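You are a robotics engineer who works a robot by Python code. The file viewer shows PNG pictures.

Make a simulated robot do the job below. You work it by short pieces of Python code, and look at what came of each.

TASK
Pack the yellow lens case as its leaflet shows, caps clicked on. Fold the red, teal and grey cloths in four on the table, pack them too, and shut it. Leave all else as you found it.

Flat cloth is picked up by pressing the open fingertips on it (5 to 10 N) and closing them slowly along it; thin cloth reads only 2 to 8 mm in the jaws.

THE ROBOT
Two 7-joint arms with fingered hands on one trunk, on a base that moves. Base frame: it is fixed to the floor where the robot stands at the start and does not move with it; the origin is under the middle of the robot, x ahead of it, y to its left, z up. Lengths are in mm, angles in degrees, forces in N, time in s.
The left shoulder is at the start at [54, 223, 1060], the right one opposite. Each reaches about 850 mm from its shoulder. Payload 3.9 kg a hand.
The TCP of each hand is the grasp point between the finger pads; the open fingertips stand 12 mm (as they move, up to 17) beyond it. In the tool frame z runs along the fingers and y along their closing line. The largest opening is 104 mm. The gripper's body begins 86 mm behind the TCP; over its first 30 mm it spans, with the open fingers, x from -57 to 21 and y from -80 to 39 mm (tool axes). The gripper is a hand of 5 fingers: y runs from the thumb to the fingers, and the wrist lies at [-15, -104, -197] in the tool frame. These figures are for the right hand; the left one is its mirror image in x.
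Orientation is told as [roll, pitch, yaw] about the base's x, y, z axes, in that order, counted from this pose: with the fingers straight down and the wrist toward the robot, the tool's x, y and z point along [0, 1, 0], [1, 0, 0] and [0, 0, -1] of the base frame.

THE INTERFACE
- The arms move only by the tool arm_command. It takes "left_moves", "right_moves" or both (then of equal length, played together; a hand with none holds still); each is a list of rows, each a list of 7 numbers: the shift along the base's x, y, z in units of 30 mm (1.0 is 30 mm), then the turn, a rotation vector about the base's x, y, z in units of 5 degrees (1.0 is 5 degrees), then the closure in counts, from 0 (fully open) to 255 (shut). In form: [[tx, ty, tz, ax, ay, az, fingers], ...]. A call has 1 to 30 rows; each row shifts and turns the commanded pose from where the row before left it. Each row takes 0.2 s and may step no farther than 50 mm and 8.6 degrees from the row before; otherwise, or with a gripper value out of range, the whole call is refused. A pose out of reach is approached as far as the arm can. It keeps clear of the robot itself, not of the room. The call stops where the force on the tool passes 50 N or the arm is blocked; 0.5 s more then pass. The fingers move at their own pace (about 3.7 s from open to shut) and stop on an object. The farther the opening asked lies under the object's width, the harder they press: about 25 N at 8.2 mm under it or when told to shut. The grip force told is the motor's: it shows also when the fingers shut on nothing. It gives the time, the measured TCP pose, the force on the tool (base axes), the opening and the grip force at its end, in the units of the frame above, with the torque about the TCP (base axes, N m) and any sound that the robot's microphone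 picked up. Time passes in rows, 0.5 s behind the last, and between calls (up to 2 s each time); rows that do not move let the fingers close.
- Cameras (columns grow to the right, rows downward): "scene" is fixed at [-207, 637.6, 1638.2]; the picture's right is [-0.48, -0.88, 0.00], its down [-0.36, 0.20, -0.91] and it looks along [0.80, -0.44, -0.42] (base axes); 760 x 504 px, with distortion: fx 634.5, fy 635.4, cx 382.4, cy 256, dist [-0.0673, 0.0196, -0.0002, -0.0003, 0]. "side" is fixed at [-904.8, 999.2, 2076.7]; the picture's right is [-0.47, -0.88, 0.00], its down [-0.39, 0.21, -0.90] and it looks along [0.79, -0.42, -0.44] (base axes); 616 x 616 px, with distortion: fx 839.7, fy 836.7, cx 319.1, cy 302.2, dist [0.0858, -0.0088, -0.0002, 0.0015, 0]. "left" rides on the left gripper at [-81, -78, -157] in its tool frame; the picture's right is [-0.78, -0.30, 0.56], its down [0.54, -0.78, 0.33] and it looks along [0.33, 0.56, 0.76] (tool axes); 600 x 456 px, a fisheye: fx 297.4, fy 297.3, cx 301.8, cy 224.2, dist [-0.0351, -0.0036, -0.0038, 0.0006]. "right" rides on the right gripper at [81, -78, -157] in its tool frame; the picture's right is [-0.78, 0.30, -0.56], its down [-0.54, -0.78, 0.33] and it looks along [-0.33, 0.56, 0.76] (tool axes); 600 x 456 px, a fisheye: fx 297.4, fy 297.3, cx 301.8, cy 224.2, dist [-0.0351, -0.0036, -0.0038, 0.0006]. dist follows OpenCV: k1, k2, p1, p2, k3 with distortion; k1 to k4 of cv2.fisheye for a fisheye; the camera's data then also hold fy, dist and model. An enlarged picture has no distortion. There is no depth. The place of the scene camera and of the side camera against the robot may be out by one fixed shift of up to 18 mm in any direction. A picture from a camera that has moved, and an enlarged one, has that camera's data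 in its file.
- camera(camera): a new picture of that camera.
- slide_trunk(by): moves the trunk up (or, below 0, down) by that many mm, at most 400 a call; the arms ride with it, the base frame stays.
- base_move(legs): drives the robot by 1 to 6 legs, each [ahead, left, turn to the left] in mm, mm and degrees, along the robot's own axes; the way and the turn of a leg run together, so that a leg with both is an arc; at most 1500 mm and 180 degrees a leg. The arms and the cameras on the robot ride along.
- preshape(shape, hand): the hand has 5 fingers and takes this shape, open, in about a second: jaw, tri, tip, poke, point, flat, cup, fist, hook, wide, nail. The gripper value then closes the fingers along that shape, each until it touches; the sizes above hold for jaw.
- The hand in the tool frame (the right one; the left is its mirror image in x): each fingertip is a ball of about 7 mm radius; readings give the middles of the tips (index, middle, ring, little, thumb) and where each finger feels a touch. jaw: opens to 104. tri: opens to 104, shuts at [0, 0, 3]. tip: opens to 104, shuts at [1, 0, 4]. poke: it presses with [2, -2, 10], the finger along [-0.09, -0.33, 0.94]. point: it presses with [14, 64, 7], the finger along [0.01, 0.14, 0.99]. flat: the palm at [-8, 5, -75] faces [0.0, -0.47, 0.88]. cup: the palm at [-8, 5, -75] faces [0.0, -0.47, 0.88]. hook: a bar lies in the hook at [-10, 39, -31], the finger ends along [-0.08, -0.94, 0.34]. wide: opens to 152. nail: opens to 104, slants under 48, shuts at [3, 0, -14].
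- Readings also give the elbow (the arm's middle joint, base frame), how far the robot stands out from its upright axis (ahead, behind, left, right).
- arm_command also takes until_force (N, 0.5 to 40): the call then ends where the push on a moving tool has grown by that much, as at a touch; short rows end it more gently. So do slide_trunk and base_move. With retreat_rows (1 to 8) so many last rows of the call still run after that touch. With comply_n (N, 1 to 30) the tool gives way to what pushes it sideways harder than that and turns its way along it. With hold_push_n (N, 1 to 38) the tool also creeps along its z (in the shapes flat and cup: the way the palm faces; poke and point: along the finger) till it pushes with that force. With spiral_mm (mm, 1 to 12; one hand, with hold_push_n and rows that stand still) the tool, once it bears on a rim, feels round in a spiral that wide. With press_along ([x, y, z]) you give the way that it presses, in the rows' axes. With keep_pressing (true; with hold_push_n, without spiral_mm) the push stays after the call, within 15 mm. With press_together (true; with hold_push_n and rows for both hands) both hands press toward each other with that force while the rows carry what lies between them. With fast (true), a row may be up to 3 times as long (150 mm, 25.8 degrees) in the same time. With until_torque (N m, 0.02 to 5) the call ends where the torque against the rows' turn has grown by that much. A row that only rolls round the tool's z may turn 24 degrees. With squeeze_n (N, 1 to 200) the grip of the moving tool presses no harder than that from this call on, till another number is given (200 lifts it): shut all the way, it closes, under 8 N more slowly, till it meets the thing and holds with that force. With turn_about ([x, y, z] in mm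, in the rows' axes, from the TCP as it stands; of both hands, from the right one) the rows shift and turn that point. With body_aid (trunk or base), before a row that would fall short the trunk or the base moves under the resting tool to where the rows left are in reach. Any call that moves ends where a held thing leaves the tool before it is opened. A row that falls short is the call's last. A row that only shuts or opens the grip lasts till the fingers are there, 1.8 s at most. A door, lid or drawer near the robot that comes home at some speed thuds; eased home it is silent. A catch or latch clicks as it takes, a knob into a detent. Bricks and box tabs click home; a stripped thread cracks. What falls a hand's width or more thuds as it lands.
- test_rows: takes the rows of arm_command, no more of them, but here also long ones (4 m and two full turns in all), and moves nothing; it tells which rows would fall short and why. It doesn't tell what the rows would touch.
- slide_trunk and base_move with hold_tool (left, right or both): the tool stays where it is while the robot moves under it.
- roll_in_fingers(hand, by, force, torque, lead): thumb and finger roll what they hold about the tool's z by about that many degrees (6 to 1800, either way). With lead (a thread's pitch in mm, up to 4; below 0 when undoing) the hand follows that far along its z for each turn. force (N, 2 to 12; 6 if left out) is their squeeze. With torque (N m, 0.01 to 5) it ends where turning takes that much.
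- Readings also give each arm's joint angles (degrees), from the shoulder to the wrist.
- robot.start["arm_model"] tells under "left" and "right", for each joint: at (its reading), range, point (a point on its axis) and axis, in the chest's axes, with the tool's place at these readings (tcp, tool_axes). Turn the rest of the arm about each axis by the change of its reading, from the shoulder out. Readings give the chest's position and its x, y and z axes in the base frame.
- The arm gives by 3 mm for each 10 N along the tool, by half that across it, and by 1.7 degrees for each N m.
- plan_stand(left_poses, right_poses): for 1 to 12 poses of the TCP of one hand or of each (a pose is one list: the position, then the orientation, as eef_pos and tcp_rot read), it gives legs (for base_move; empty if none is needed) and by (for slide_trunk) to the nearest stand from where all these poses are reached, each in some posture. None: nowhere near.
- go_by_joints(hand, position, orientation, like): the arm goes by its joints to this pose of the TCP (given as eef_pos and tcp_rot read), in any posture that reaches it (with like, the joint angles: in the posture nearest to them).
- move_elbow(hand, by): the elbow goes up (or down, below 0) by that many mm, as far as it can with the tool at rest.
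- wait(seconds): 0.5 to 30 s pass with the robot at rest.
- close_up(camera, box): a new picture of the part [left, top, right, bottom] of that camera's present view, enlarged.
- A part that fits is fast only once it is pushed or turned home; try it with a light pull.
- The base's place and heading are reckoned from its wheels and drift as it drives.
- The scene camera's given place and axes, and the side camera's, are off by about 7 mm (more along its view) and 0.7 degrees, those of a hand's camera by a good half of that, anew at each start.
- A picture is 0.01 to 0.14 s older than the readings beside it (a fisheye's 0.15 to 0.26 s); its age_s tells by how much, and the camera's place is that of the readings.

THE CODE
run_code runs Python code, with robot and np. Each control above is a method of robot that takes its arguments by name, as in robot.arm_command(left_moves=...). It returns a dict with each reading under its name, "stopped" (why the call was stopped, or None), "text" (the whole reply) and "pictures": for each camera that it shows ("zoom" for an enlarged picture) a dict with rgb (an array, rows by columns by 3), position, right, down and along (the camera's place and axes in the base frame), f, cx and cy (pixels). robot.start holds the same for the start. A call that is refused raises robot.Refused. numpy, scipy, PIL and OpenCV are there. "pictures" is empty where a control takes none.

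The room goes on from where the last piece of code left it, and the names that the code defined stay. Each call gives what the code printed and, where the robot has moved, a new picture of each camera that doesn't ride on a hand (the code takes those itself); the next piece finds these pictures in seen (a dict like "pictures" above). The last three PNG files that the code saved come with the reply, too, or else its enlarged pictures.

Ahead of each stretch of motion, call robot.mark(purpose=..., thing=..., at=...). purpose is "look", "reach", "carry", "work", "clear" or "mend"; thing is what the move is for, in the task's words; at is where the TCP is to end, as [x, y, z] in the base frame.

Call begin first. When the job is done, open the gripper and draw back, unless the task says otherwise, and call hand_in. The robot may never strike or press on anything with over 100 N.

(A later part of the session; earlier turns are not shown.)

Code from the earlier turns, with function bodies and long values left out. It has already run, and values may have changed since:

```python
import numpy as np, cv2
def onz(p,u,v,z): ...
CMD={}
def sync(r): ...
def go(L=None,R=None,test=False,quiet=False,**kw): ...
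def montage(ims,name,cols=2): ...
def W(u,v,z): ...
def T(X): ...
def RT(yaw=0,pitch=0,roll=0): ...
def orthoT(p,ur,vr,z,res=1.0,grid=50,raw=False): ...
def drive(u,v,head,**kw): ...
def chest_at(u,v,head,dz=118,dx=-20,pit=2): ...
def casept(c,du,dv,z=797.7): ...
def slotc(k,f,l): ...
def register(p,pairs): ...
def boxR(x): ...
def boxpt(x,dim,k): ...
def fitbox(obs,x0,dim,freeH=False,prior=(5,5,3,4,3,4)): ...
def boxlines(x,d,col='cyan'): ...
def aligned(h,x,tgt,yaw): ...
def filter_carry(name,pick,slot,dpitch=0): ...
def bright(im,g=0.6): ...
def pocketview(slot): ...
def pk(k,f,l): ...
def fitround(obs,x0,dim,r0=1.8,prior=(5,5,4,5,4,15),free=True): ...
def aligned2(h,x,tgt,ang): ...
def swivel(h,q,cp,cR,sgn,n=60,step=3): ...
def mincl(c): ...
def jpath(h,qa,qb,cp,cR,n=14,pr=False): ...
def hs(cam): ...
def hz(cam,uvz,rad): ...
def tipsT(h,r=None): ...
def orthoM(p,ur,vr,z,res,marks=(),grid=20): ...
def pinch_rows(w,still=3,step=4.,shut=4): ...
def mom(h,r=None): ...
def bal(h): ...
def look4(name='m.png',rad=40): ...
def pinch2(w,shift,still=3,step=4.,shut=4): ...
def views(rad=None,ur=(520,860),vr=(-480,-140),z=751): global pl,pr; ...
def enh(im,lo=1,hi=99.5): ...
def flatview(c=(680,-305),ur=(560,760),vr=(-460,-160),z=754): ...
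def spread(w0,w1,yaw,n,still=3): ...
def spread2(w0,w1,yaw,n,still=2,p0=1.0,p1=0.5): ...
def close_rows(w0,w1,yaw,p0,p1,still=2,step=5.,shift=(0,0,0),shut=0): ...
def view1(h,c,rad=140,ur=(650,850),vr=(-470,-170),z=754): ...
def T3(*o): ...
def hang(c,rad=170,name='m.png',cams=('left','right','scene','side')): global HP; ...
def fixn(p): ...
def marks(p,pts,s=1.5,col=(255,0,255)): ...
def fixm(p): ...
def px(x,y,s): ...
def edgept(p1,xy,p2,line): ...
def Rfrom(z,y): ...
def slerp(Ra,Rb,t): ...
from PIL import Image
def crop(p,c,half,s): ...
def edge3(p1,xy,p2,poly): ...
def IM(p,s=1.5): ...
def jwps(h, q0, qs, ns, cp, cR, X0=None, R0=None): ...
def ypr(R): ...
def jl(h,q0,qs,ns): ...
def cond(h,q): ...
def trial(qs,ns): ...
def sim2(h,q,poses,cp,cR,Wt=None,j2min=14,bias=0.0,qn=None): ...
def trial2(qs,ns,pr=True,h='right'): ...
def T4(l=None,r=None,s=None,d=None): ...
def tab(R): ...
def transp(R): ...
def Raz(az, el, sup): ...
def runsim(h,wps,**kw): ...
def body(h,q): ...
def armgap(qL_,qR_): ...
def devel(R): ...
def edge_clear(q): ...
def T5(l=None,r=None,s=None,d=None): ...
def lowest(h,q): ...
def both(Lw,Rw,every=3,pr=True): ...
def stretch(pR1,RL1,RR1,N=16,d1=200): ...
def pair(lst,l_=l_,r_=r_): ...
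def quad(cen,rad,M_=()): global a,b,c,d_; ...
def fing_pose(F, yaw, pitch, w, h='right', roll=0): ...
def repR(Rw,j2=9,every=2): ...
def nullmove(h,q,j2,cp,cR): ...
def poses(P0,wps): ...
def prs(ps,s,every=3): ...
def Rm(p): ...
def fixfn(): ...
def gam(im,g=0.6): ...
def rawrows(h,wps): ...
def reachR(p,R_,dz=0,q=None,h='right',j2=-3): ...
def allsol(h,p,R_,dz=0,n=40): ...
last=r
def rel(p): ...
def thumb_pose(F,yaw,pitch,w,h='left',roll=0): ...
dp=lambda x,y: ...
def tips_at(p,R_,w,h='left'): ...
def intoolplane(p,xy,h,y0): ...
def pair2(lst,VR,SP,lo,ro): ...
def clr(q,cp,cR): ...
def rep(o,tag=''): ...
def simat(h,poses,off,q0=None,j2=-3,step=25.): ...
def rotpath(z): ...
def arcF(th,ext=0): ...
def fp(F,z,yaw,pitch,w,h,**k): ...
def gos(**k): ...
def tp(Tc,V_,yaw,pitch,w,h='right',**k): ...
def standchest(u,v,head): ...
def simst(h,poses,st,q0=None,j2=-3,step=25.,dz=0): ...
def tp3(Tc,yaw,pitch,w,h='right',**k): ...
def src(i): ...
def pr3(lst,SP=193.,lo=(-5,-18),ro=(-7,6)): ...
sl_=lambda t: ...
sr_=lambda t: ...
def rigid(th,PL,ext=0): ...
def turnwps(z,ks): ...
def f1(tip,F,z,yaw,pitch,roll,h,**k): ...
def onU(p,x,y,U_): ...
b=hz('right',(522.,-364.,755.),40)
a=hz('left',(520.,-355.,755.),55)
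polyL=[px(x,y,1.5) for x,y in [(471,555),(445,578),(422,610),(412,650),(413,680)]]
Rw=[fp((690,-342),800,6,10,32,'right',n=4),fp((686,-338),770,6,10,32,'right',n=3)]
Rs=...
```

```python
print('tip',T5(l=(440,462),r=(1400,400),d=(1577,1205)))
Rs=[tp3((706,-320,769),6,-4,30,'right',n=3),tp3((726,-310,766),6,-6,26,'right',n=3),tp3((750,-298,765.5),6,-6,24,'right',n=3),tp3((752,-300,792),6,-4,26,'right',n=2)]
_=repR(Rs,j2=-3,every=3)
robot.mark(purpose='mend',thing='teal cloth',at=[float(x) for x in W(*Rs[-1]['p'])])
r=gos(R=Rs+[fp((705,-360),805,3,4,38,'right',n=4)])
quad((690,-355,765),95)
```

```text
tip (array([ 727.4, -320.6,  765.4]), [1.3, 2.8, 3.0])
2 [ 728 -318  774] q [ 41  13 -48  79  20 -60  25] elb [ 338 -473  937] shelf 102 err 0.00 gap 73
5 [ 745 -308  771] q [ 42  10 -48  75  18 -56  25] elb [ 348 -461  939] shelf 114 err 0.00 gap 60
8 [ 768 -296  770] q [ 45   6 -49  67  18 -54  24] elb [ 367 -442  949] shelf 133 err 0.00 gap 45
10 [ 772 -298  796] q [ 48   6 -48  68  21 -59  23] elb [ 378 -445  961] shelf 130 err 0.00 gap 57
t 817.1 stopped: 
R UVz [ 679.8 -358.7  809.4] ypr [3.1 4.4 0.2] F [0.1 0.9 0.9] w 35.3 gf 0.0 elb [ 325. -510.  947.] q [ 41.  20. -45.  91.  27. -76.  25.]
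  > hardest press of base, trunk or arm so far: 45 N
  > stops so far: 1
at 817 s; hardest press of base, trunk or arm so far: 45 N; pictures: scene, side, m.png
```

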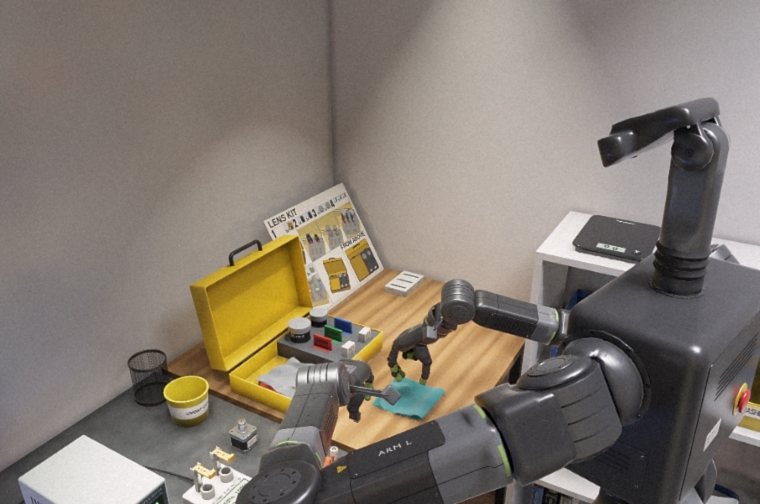

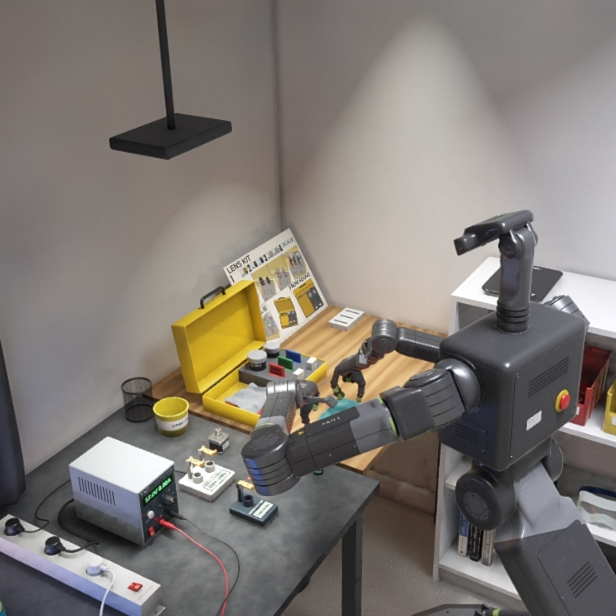

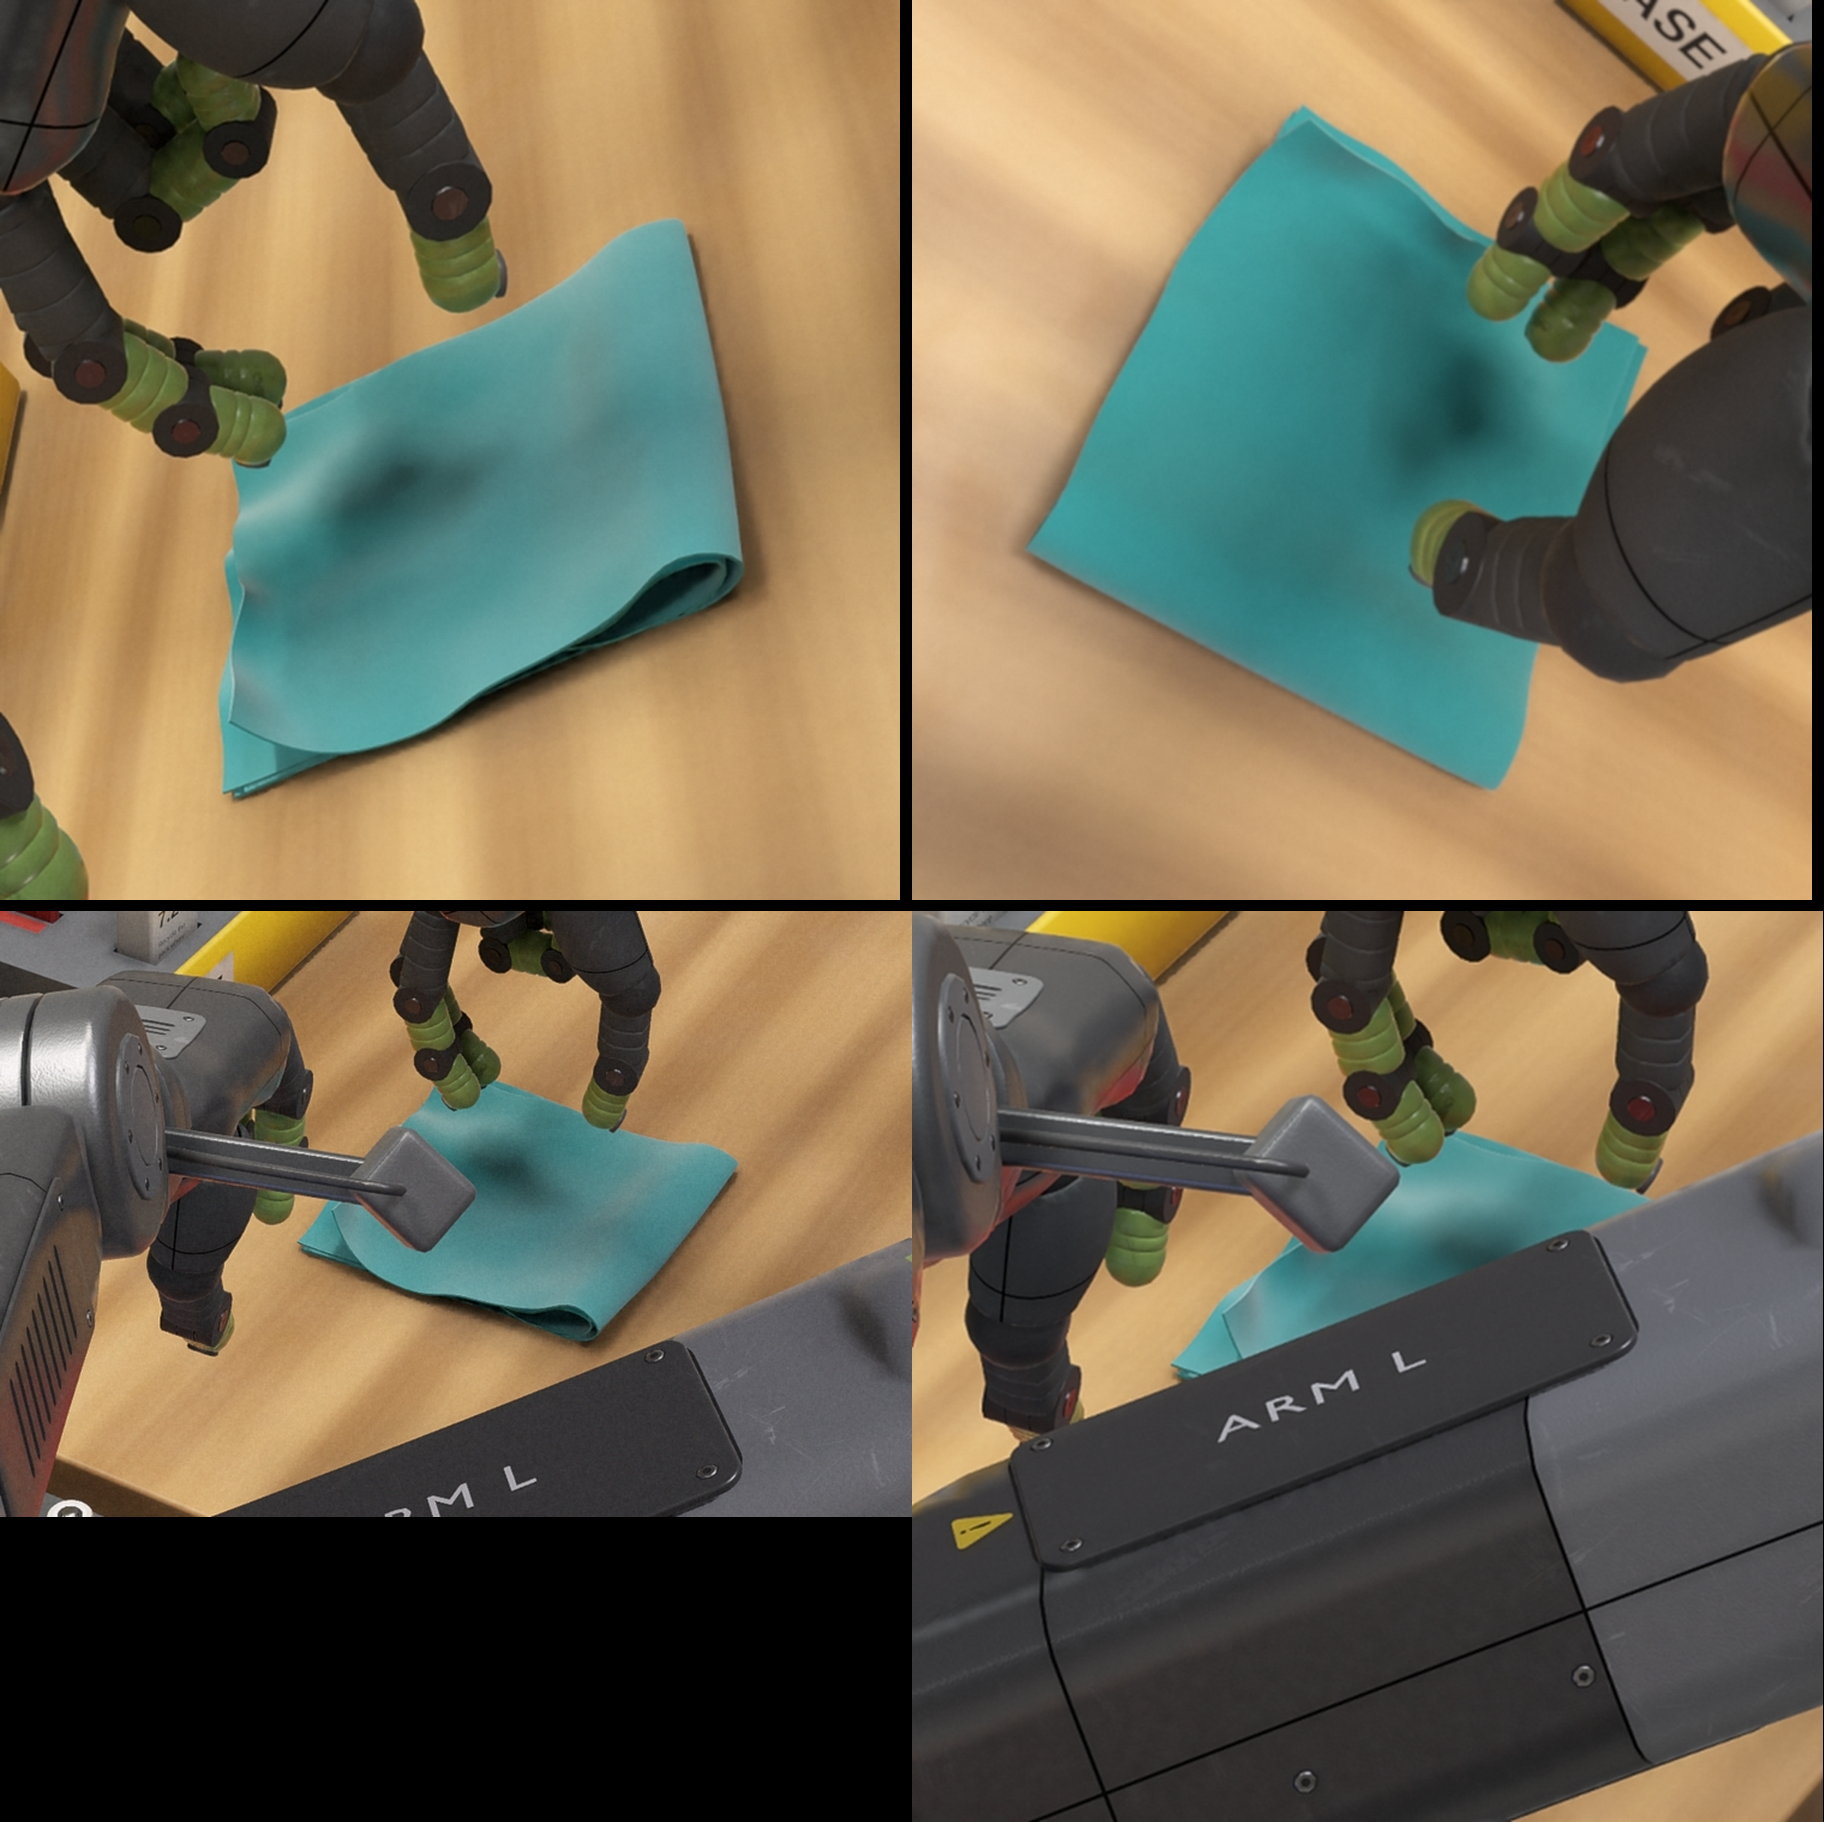

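```python
VG=-360; yg=2
Rw=[fp((682,VG),769,yg,10,34,'right',n=4)]
robot.mark(purpose='reach',thing='teal cloth',at=[float(x) for x in W(*Rw[-1]['p'])])
Rd=[dict(n=6),fp((596,VG),769,yg,10,34,'right',n=8)]
_=repR(Rw+Rd,j2=-3,every=6)
r=gos(R=Rw)
robot.mark(purpose='carry',thing='teal cloth',at=[float(x) for x in W(520,VG,750)])
r=gos(R=Rd,hold_push_n=5,press_along=[0,0,-1]); sync(r)
print(tipsT('right')[[0,1,4]],edge_clear(np.array(last['right_joint angles'])))
quad((595,-360,760),95)
montage([orthoM(p_,(500,700),(-450,-270),758,0.25) for p_ in (a,b)],'o.png')
```

```text
5 [ 659 -358  777] q [ 40  19 -46  88  28 -78  26] elb [ 321 -504  941] shelf 71 err 0.00 gap 116
11 [ 637 -358  777] q [ 37  21 -46  93  27 -79  28] elb [ 305 -513  935] shelf 62 err 0.00 gap 125
17 [ 573 -358  777] q [ 29  28 -46 108  25 -83  32] elb [ 256 -536  924] shelf 39 err 0.00 gap 164
t 818.6 stopped: 
R UVz [ 659.8 -358.2  775.9] ypr [ 2.1 10.4  0. ] F [0.1 0.9 0.9] w 33.2 gf 0.0 elb [ 321. -504.  941.] q [ 40.  19. -46.  88.  28. -78.  26.]
  > hardest press of base, trunk or arm so far: 45 N
  > stops so far: 1
t 821.9 stopped: 
R UVz [ 574.7 -358.9  767.4] ypr [ 2. 10. -0.] F [1.2 0.4 4.5] w 33.2 gf 0.2 elb [ 253. -533.  921.] q [ 28.  28. -45. 107.  25. -81.  32.]
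  > hardest press of base, trunk or arm so far: 45 N
  > stops so far: 1
[[ 597.7 -349.   759.8]
 [ 598.6 -367.1  758.6]
 [ 549.8 -359.5  769.2]] 42
at 822 s; hardest press of base, trunk or arm so far: 45 N; pictures: scene, side, m.png, o.png
```

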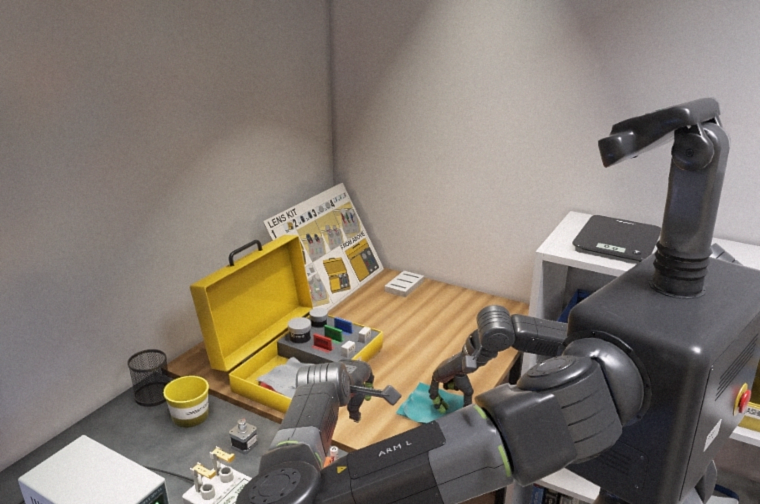

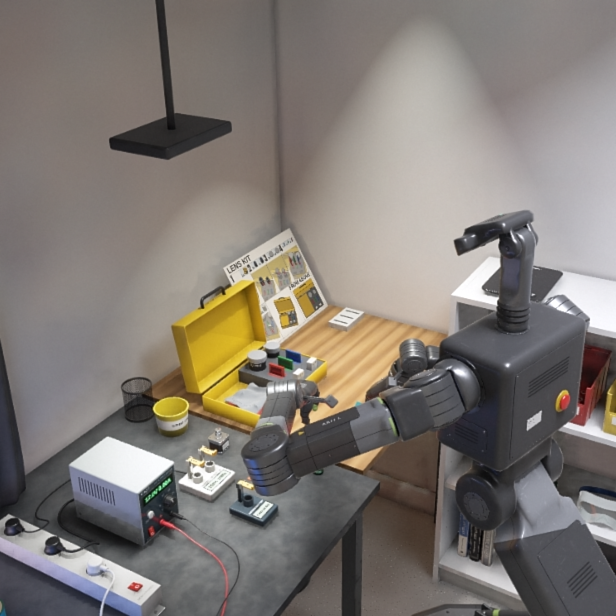

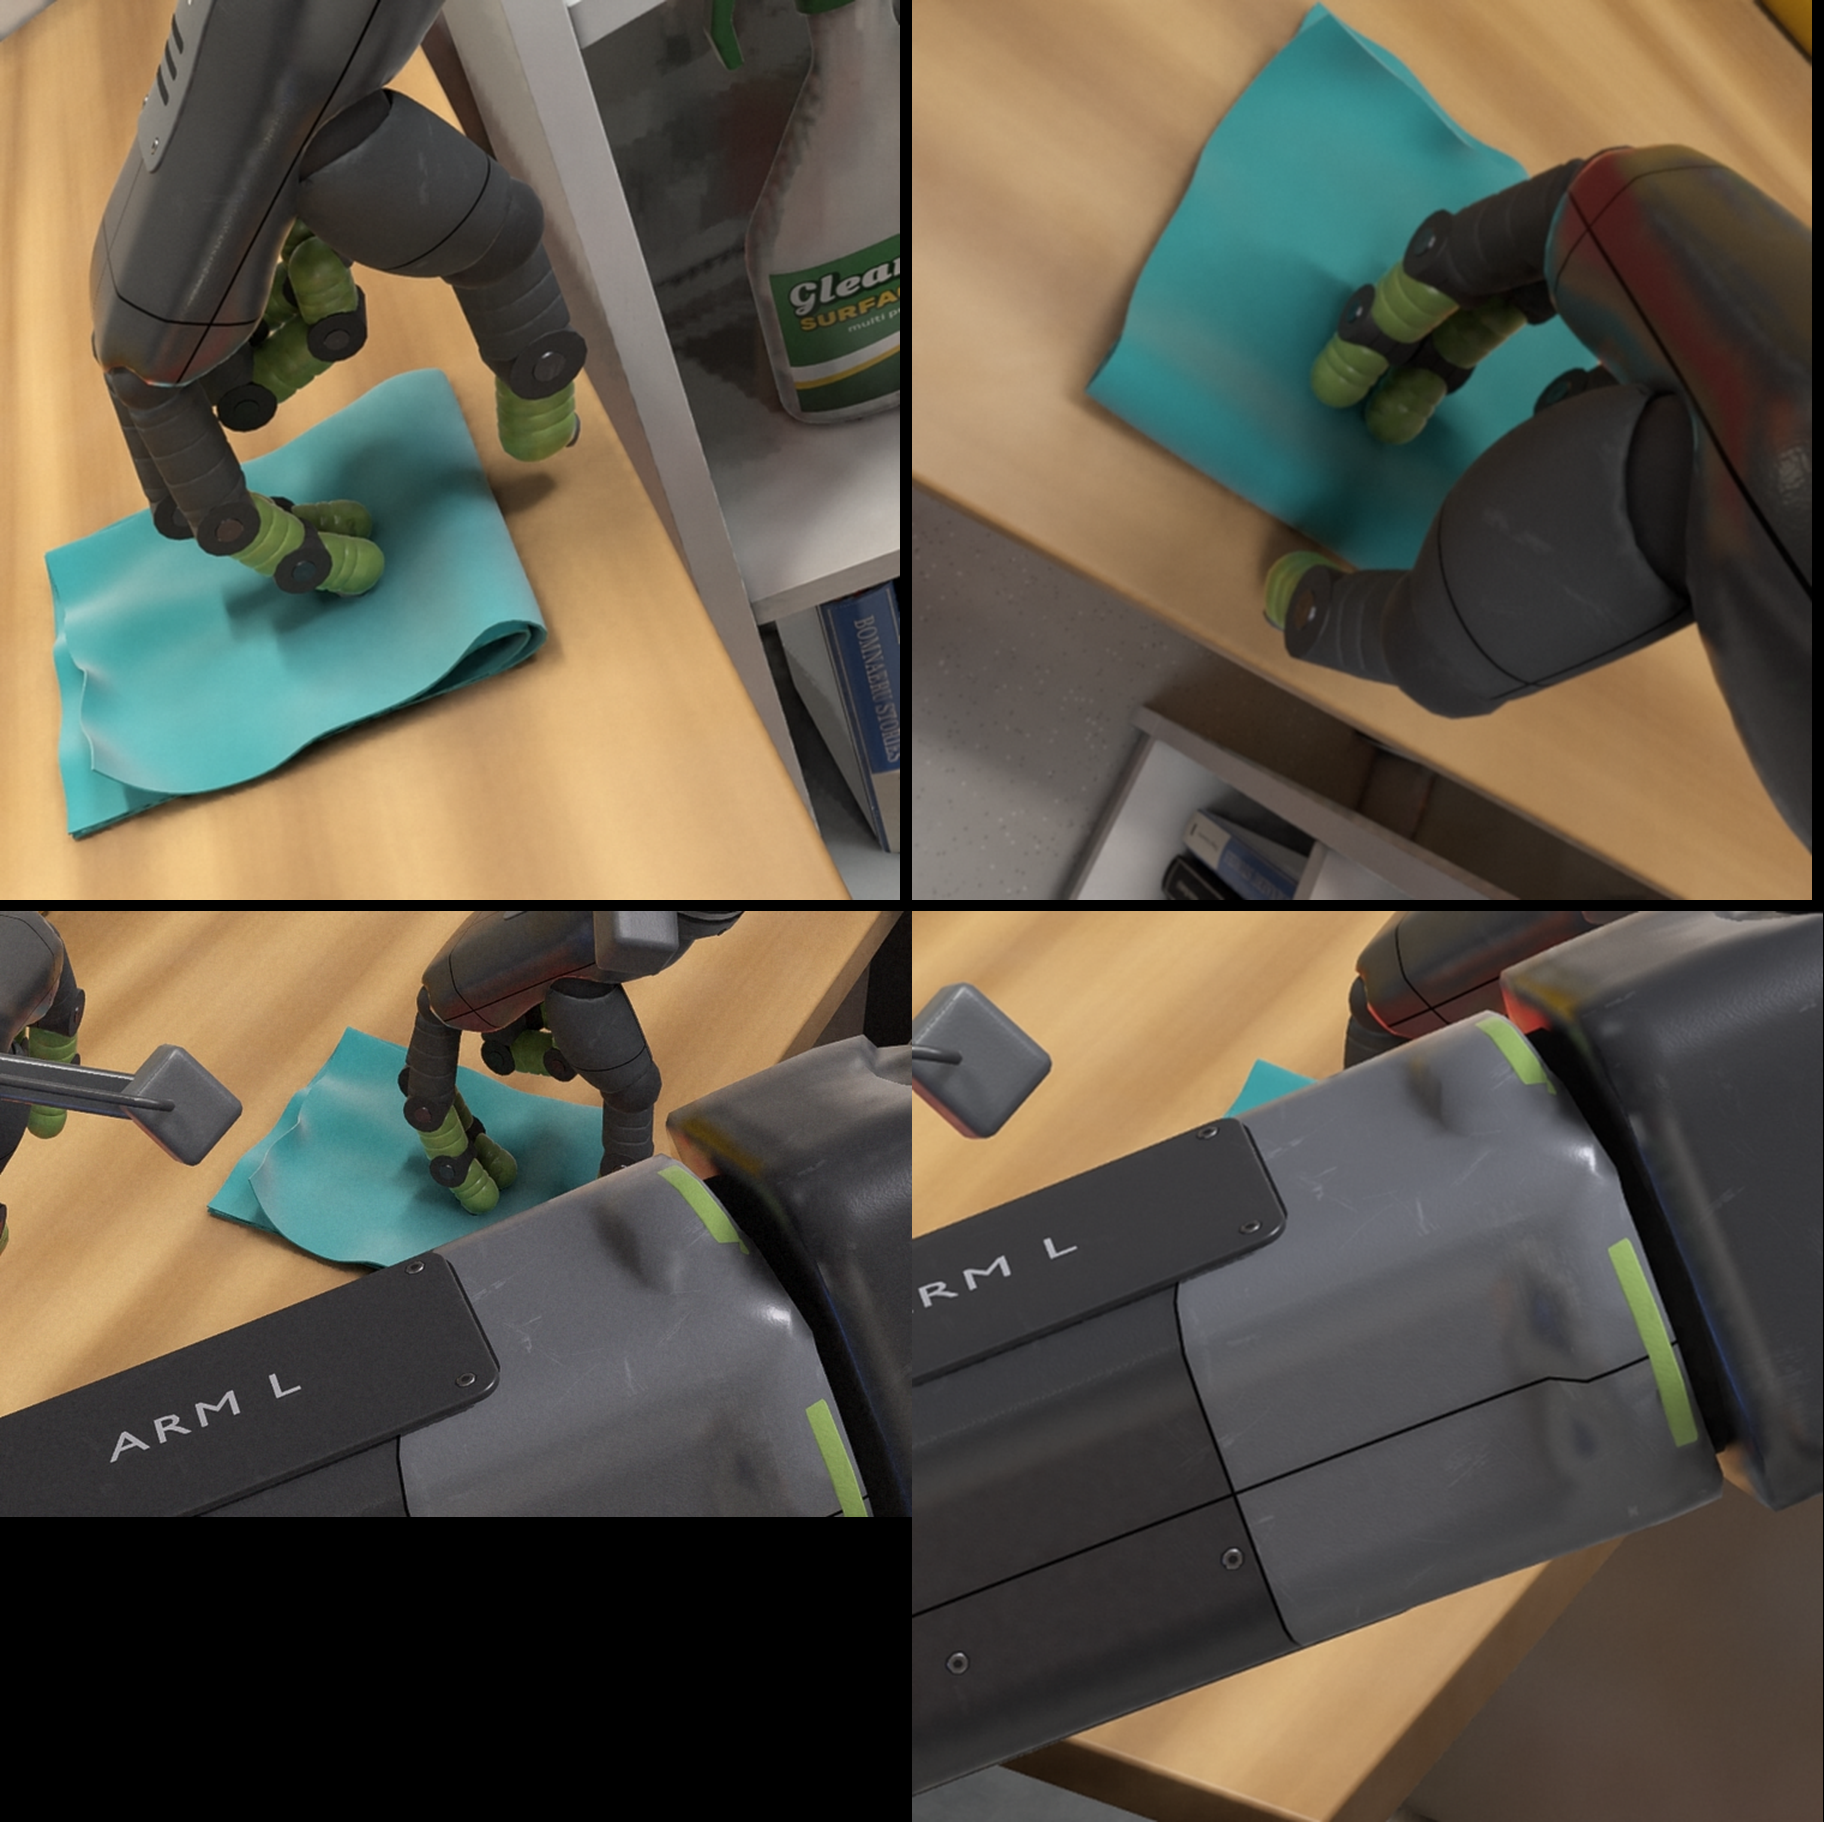

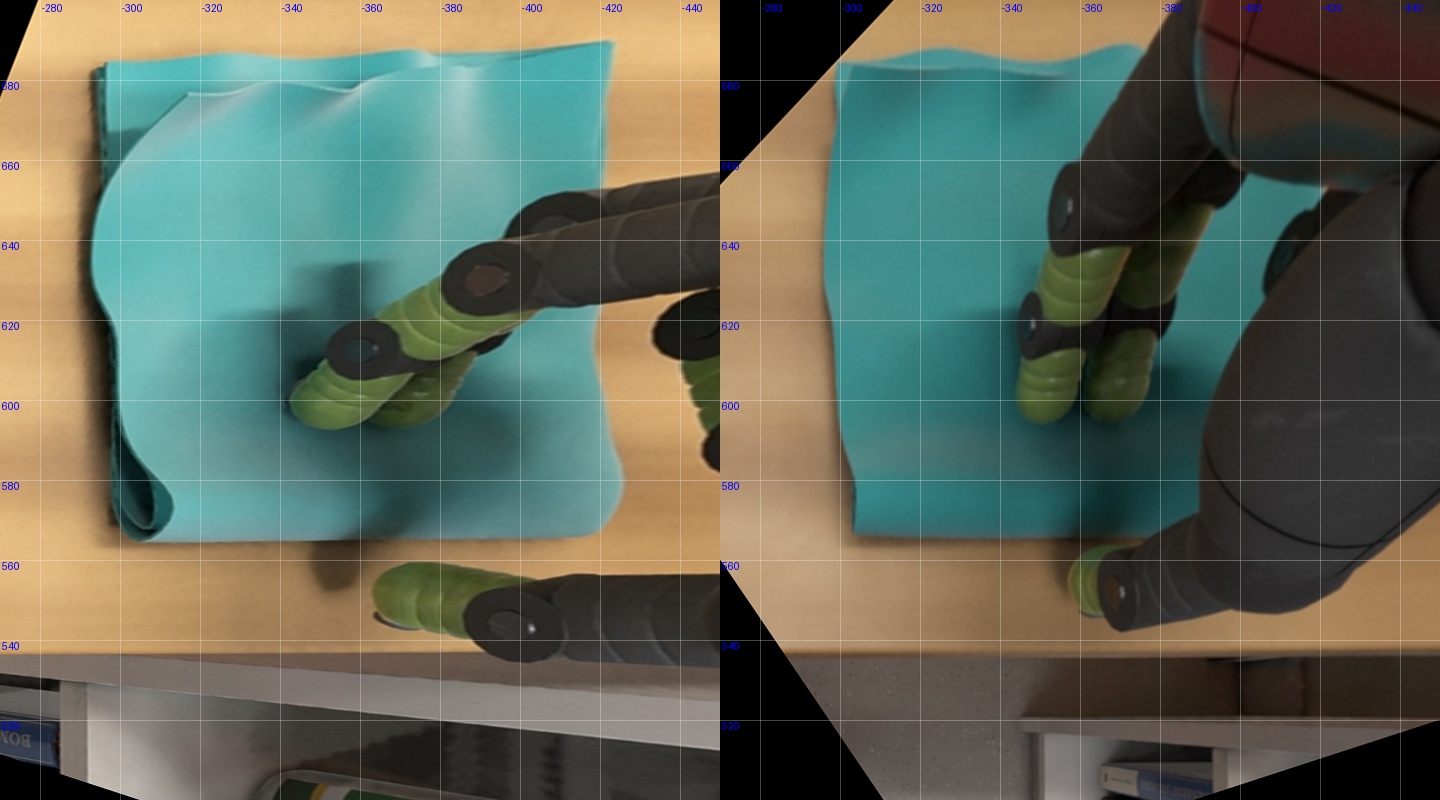

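```python
import inspect
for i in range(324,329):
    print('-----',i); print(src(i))
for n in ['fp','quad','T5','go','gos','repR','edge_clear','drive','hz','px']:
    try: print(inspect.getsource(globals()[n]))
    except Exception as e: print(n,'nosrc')
quad((610,-360,760),110)
```

```text
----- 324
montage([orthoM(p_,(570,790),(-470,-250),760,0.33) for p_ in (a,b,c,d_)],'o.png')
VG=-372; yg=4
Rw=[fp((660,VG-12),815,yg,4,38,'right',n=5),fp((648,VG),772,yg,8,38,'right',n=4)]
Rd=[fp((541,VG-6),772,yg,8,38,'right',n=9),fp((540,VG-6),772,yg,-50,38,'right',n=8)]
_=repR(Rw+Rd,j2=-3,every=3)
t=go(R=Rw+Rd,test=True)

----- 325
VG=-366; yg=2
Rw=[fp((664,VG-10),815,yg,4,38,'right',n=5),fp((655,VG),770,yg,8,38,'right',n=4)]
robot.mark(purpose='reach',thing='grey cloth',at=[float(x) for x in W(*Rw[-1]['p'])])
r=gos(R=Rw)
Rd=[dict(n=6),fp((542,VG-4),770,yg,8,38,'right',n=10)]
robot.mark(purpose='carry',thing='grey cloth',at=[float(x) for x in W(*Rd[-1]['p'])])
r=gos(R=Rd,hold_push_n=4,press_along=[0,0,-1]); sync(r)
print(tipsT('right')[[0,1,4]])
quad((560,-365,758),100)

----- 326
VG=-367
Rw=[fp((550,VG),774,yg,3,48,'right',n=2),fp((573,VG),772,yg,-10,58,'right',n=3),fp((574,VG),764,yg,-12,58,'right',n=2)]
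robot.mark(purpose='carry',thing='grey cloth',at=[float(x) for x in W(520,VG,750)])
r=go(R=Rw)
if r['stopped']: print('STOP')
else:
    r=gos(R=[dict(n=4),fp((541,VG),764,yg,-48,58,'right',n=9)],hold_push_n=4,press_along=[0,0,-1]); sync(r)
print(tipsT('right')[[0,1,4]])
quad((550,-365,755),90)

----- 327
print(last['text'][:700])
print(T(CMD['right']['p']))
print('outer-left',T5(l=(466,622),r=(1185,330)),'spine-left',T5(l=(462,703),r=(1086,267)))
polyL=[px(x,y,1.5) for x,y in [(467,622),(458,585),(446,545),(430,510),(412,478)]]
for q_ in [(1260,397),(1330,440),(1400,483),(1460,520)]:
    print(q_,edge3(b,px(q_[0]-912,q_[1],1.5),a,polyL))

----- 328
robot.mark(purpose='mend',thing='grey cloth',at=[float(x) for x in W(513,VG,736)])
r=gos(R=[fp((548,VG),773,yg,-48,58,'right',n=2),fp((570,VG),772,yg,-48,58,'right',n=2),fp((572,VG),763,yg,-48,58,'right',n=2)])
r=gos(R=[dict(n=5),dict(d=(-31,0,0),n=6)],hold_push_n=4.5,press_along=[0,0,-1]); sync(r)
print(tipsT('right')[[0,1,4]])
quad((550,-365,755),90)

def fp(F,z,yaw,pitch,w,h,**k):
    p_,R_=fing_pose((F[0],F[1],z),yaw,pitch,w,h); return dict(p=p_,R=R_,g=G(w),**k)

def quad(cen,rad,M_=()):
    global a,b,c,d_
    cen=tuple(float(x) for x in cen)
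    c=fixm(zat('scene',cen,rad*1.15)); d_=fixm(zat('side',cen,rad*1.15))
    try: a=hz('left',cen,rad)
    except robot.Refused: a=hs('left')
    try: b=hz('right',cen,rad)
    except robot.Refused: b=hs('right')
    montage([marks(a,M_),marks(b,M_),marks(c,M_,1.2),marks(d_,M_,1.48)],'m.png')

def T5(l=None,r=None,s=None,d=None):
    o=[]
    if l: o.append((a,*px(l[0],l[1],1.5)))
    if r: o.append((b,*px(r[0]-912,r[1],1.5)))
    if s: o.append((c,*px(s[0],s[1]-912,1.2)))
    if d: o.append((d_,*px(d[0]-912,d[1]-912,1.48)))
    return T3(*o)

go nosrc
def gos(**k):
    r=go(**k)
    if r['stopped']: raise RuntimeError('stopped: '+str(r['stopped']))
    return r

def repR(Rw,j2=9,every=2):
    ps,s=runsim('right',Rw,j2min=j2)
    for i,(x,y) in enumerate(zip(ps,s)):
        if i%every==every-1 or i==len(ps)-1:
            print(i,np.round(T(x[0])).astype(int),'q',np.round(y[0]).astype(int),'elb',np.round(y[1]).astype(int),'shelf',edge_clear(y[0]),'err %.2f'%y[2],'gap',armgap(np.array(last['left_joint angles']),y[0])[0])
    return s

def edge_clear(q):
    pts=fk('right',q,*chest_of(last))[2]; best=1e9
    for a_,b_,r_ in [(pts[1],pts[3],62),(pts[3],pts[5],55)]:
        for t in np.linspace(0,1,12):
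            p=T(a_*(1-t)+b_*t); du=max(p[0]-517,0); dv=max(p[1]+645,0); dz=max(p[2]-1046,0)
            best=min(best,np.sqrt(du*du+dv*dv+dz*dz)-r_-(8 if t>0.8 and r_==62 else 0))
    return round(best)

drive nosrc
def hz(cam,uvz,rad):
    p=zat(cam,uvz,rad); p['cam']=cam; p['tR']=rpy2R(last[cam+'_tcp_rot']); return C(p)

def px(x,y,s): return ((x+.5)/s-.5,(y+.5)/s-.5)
at 822 s; hardest press of base, trunk or arm so far: 45 N; pictures: m.png
```

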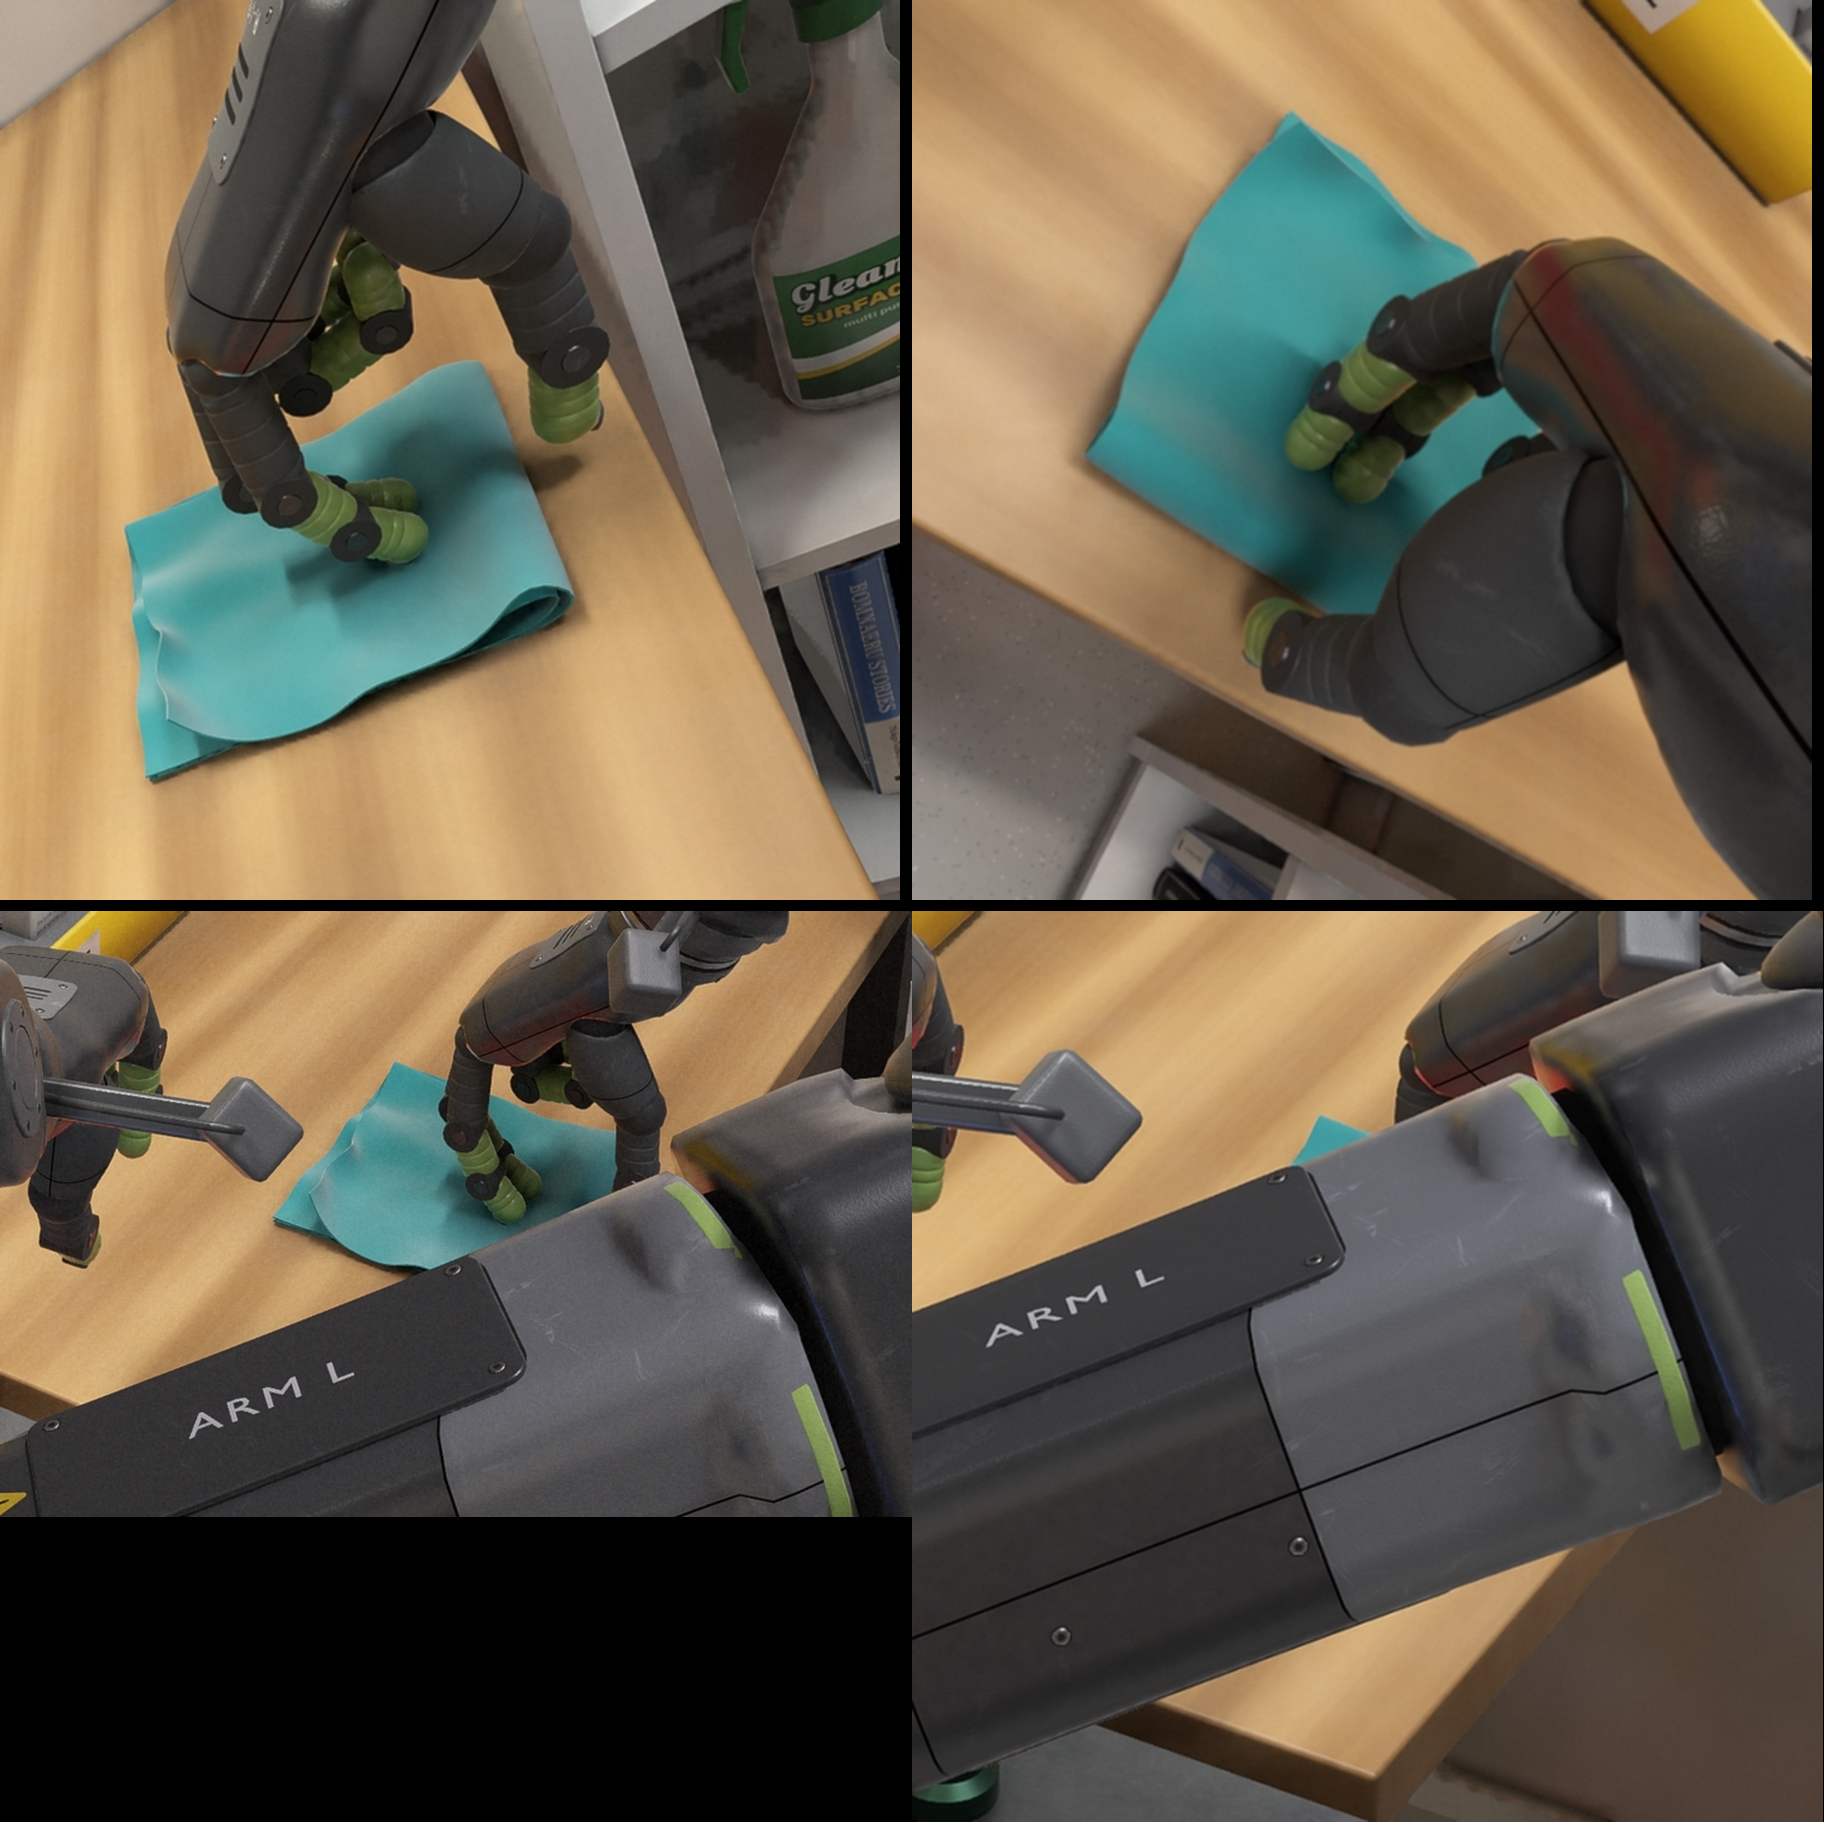

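```python
VG=-358; yg=2
Rw=[fp((604,VG),775,yg,8,38,'right',n=2),fp((626,VG),775,yg,6,42,'right',n=2),fp((630,VG),764,yg,6,42,'right',n=2)]
Rd=[dict(n=5),fp((565,VG),764,yg,4,50,'right',n=6)]
Re=[fp((541,VG),763,yg,-48,58,'right',n=8)]
_=repR(Rw+Rd+Re,j2=-3,every=3)
t=go(R=Rw+Rd+Re,test=True)
print(tipsT('right'), T(CMD['right']['p']))
```

```text
2 [ 589 -356  782] q [ 30  27 -45 107  24 -80  32] elb [ 259 -531  923] shelf 44 err 0.00 gap 158
5 [ 603 -356  771] q [ 30  26 -45 103  23 -77  31] elb [ 263 -526  921] shelf 49 err 0.00 gap 148
8 [ 603 -356  771] q [ 30  26 -45 103  23 -77  31] elb [ 263 -526  921] shelf 49 err 0.00 gap 148
11 [ 591 -356  771] q [ 28  27 -45 106  22 -77  32] elb [ 253 -530  920] shelf 45 err 0.00 gap 157
14 [ 556 -357  770] q [ 23  31 -45 113  20 -77  34] elb [ 223 -542  917] shelf 33 err 0.00 gap 184
17 [ 531 -357  766] q [ 15  35 -45 120  11 -69  38] elb [ 176 -552  915] shelf 23 err 0.00 gap 217
20 [ 524 -357  755] q [ -2  37 -41 120 -16 -44  49] elb [  97 -539  910] shelf 36 err 0.00 gap 240
23 [ 516 -356  743] q [-23  17 -19 110 -56  -6  64] elb [  14 -417  886] shelf 158 err 0.00 gap 256
24 [ 514 -356  739] q [-27   0  -4 105 -60  16  56] elb [  14 -323  884] shelf 211 err 0.00 gap 260
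25 rows: every row is in reach
right fingertips at the last pose, as now bent (base frame): [[639.0, -25.0, 752.0], [649.0, -39.0, 752.0], [604.0, -89.0, 769.0], [606.0, -101.0, 773.0], [616.0, -51.0, 716.0]]
[[ 597.7 -349.   759.8]
 [ 598.6 -367.1  758.6]
 [ 578.1 -383.9  822.3]
 [ 578.9 -395.   829.5]
 [ 549.8 -359.5  769.2]] [ 574.7 -358.9  767.4]
at 822 s; hardest press of base, trunk or arm so far: 45 N; pictures: scene, side
```

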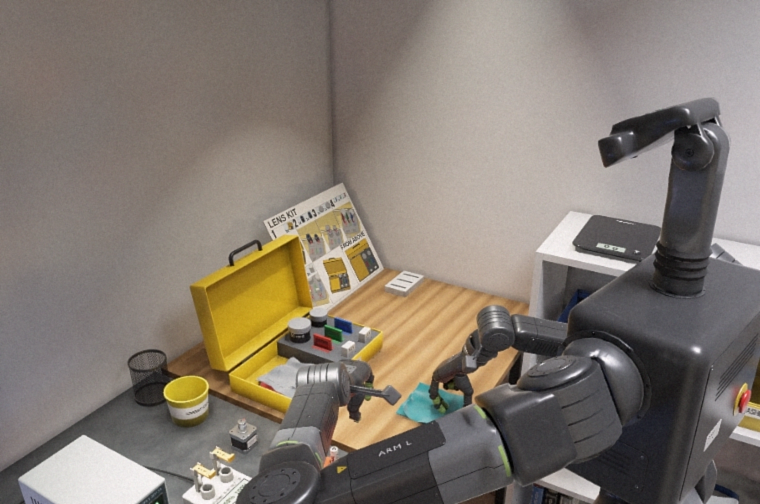

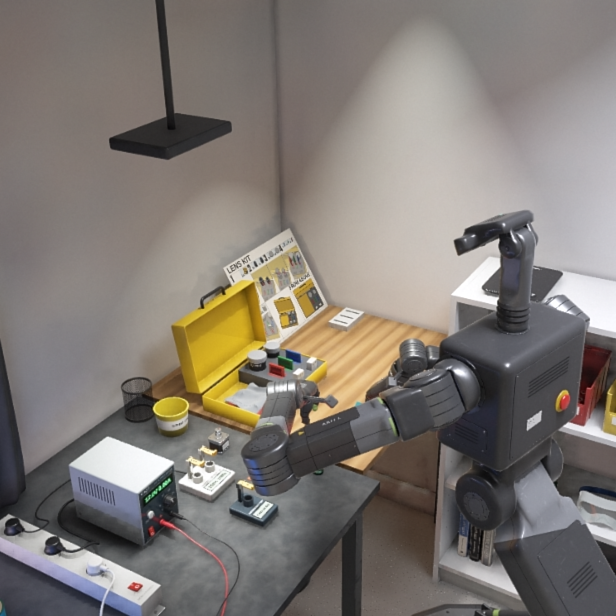

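```python
print(last['right_joint angles'], T(last['right_elbow']) if 'right_elbow' in last else [k for k in last])
for yg in (-4,-10):
    Rw=[fp((604,VG),775,(2+yg)/2,8,38,'right',n=2),fp((626,VG),775,yg,6,42,'right',n=2),fp((630,VG),764,yg,6,42,'right',n=2)]
    Rd=[dict(n=5),fp((565,VG),764,yg,4,50,'right',n=6)]
    Re=[fp((541,VG),763,yg,-48,58,'right',n=8)]
    print(yg);_=repR(Rw+Rd+Re,j2=-3,every=3)
```

```text
[28.4, 27.5, -45.3, 106.6, 24.6, -81.1, 31.5] [ 253.1 -532.7  921. ]
-4
2 [ 589 -354  782] q [ 29  25 -45 107  20 -82  36] elb [ 260 -524  919] shelf 51 err 0.00 gap 149
5 [ 603 -354  771] q [ 29  24 -45 103  18 -80  37] elb [ 265 -516  916] shelf 59 err 0.00 gap 136
8 [ 603 -354  771] q [ 29  24 -45 103  18 -80  37] elb [ 265 -516  916] shelf 59 err 0.00 gap 136
11 [ 591 -354  771] q [ 28  25 -45 106  18 -80  38] elb [ 255 -520  914] shelf 55 err 0.00 gap 144
14 [ 557 -353  770] q [ 23  29 -45 113  15 -81  40] elb [ 225 -532  911] shelf 43 err 0.00 gap 171
17 [ 531 -353  766] q [ 15  33 -46 120   6 -74  44] elb [ 180 -542  908] shelf 33 err 0.00 gap 205
20 [ 524 -353  755] q [  0  35 -45 120 -24 -51  57] elb [ 106 -533  904] shelf 42 err 0.00 gap 235
23 [ 517 -354  743] q [-17  26 -34 110 -74 -27  89] elb [  36 -470  892] shelf 105 err 0.00 gap 254
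24 [ 514 -354  739] q [-16  27 -36 105 -97 -30 112] elb [  37 -472  893] shelf 103 err 0.00 gap 258
-10
2 [ 589 -352  782] q [ 29  24 -45 107  17 -85  40] elb [ 262 -517  915] shelf 58 err 0.00 gap 140
5 [ 603 -351  771] q [ 29  22 -45 103  14 -83  42] elb [ 267 -506  911] shelf 69 err 0.00 gap 124
8 [ 603 -351  771] q [ 29  22 -45 103  14 -83  42] elb [ 267 -506  911] shelf 69 err 0.00 gap 124
11 [ 592 -351  771] q [ 27  23 -45 106  13 -83  43] elb [ 257 -510  909] shelf 65 err 0.00 gap 131
14 [ 557 -350  770] q [ 23  26 -46 113  11 -84  45] elb [ 228 -521  905] shelf 54 err 0.00 gap 158
17 [ 532 -350  766] q [ 15  31 -47 120   1 -78  50] elb [ 185 -531  902] shelf 44 err 0.00 gap 191
20 [ 525 -350  755] q [  2  33 -49 120 -29 -59  64] elb [ 118 -526  899] shelf 49 err 0.00 gap 230
23 [ 517 -351  743] q [ -9  31 -48 110 -72 -46  93] elb [  69 -500  894] shelf 75 err 0.00 gap 251
24 [ 515 -351  739] q [ -9  30 -49 105 -87 -47 106] elb [  68 -497  893] shelf 78 err 0.00 gap 255
at 822 s; hardest press of base, trunk or arm so far: 45 N; pictures: none, as the robot has not moved
```

```python
yg=-4
Rw=[fp((604,VG),775,-1,8,38,'right',n=2),fp((626,VG),775,yg,6,42,'right',n=2),fp((631,VG),764,yg,6,44,'right',n=2)]
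Rd=[dict(n=5),fp((568,VG),764,yg,2,52,'right',n=5)]
robot.mark(purpose='carry',thing='teal cloth',at=[float(x) for x in W(*Rd[-1]['p'])])
r=go(R=Rw)
if r['stopped']: print('STOP',r['stopped'])
else:
    r=gos(R=Rd,hold_push_n=4.5,press_along=[0,0,-1]); sync(r)
print(tipsT('right')[[0,1,4]], edge_clear(np.array(last['right_joint angles'])))
quad((570,-360,757),100)
```

```text
t 823.6 stopped: 
R UVz [ 602.4 -353.1  769.3] ypr [-3.8  6.2 -0.1] F [-0.   0.7  1.1] w 42.0 gf 0.1 elb [ 264. -517.  916.] q [ 29.  24. -45. 104.  18. -80.  36.]
  > hardest press of base, trunk or arm so far: 45 N
  > stops so far: 1
t 826.2 stopped: 
R UVz [ 534.2 -353.   764.5] ypr [-3.7  2.2  0.1] F [0.3 1.1 2.9] w 52.8 gf 0.1 elb [ 196. -538.  908.] q [ 18.  31. -45. 118.  11. -78.  42.]
  > hardest press of base, trunk or arm so far: 45 N
  > stops so far: 1
[[ 567.5 -346.6  758.9]
 [ 566.3 -364.3  758.8]
 [ 500.6 -350.8  762.9]] 37
at 826 s; hardest press of base, trunk or arm so far: 45 N; pictures: scene, side, m.png
```

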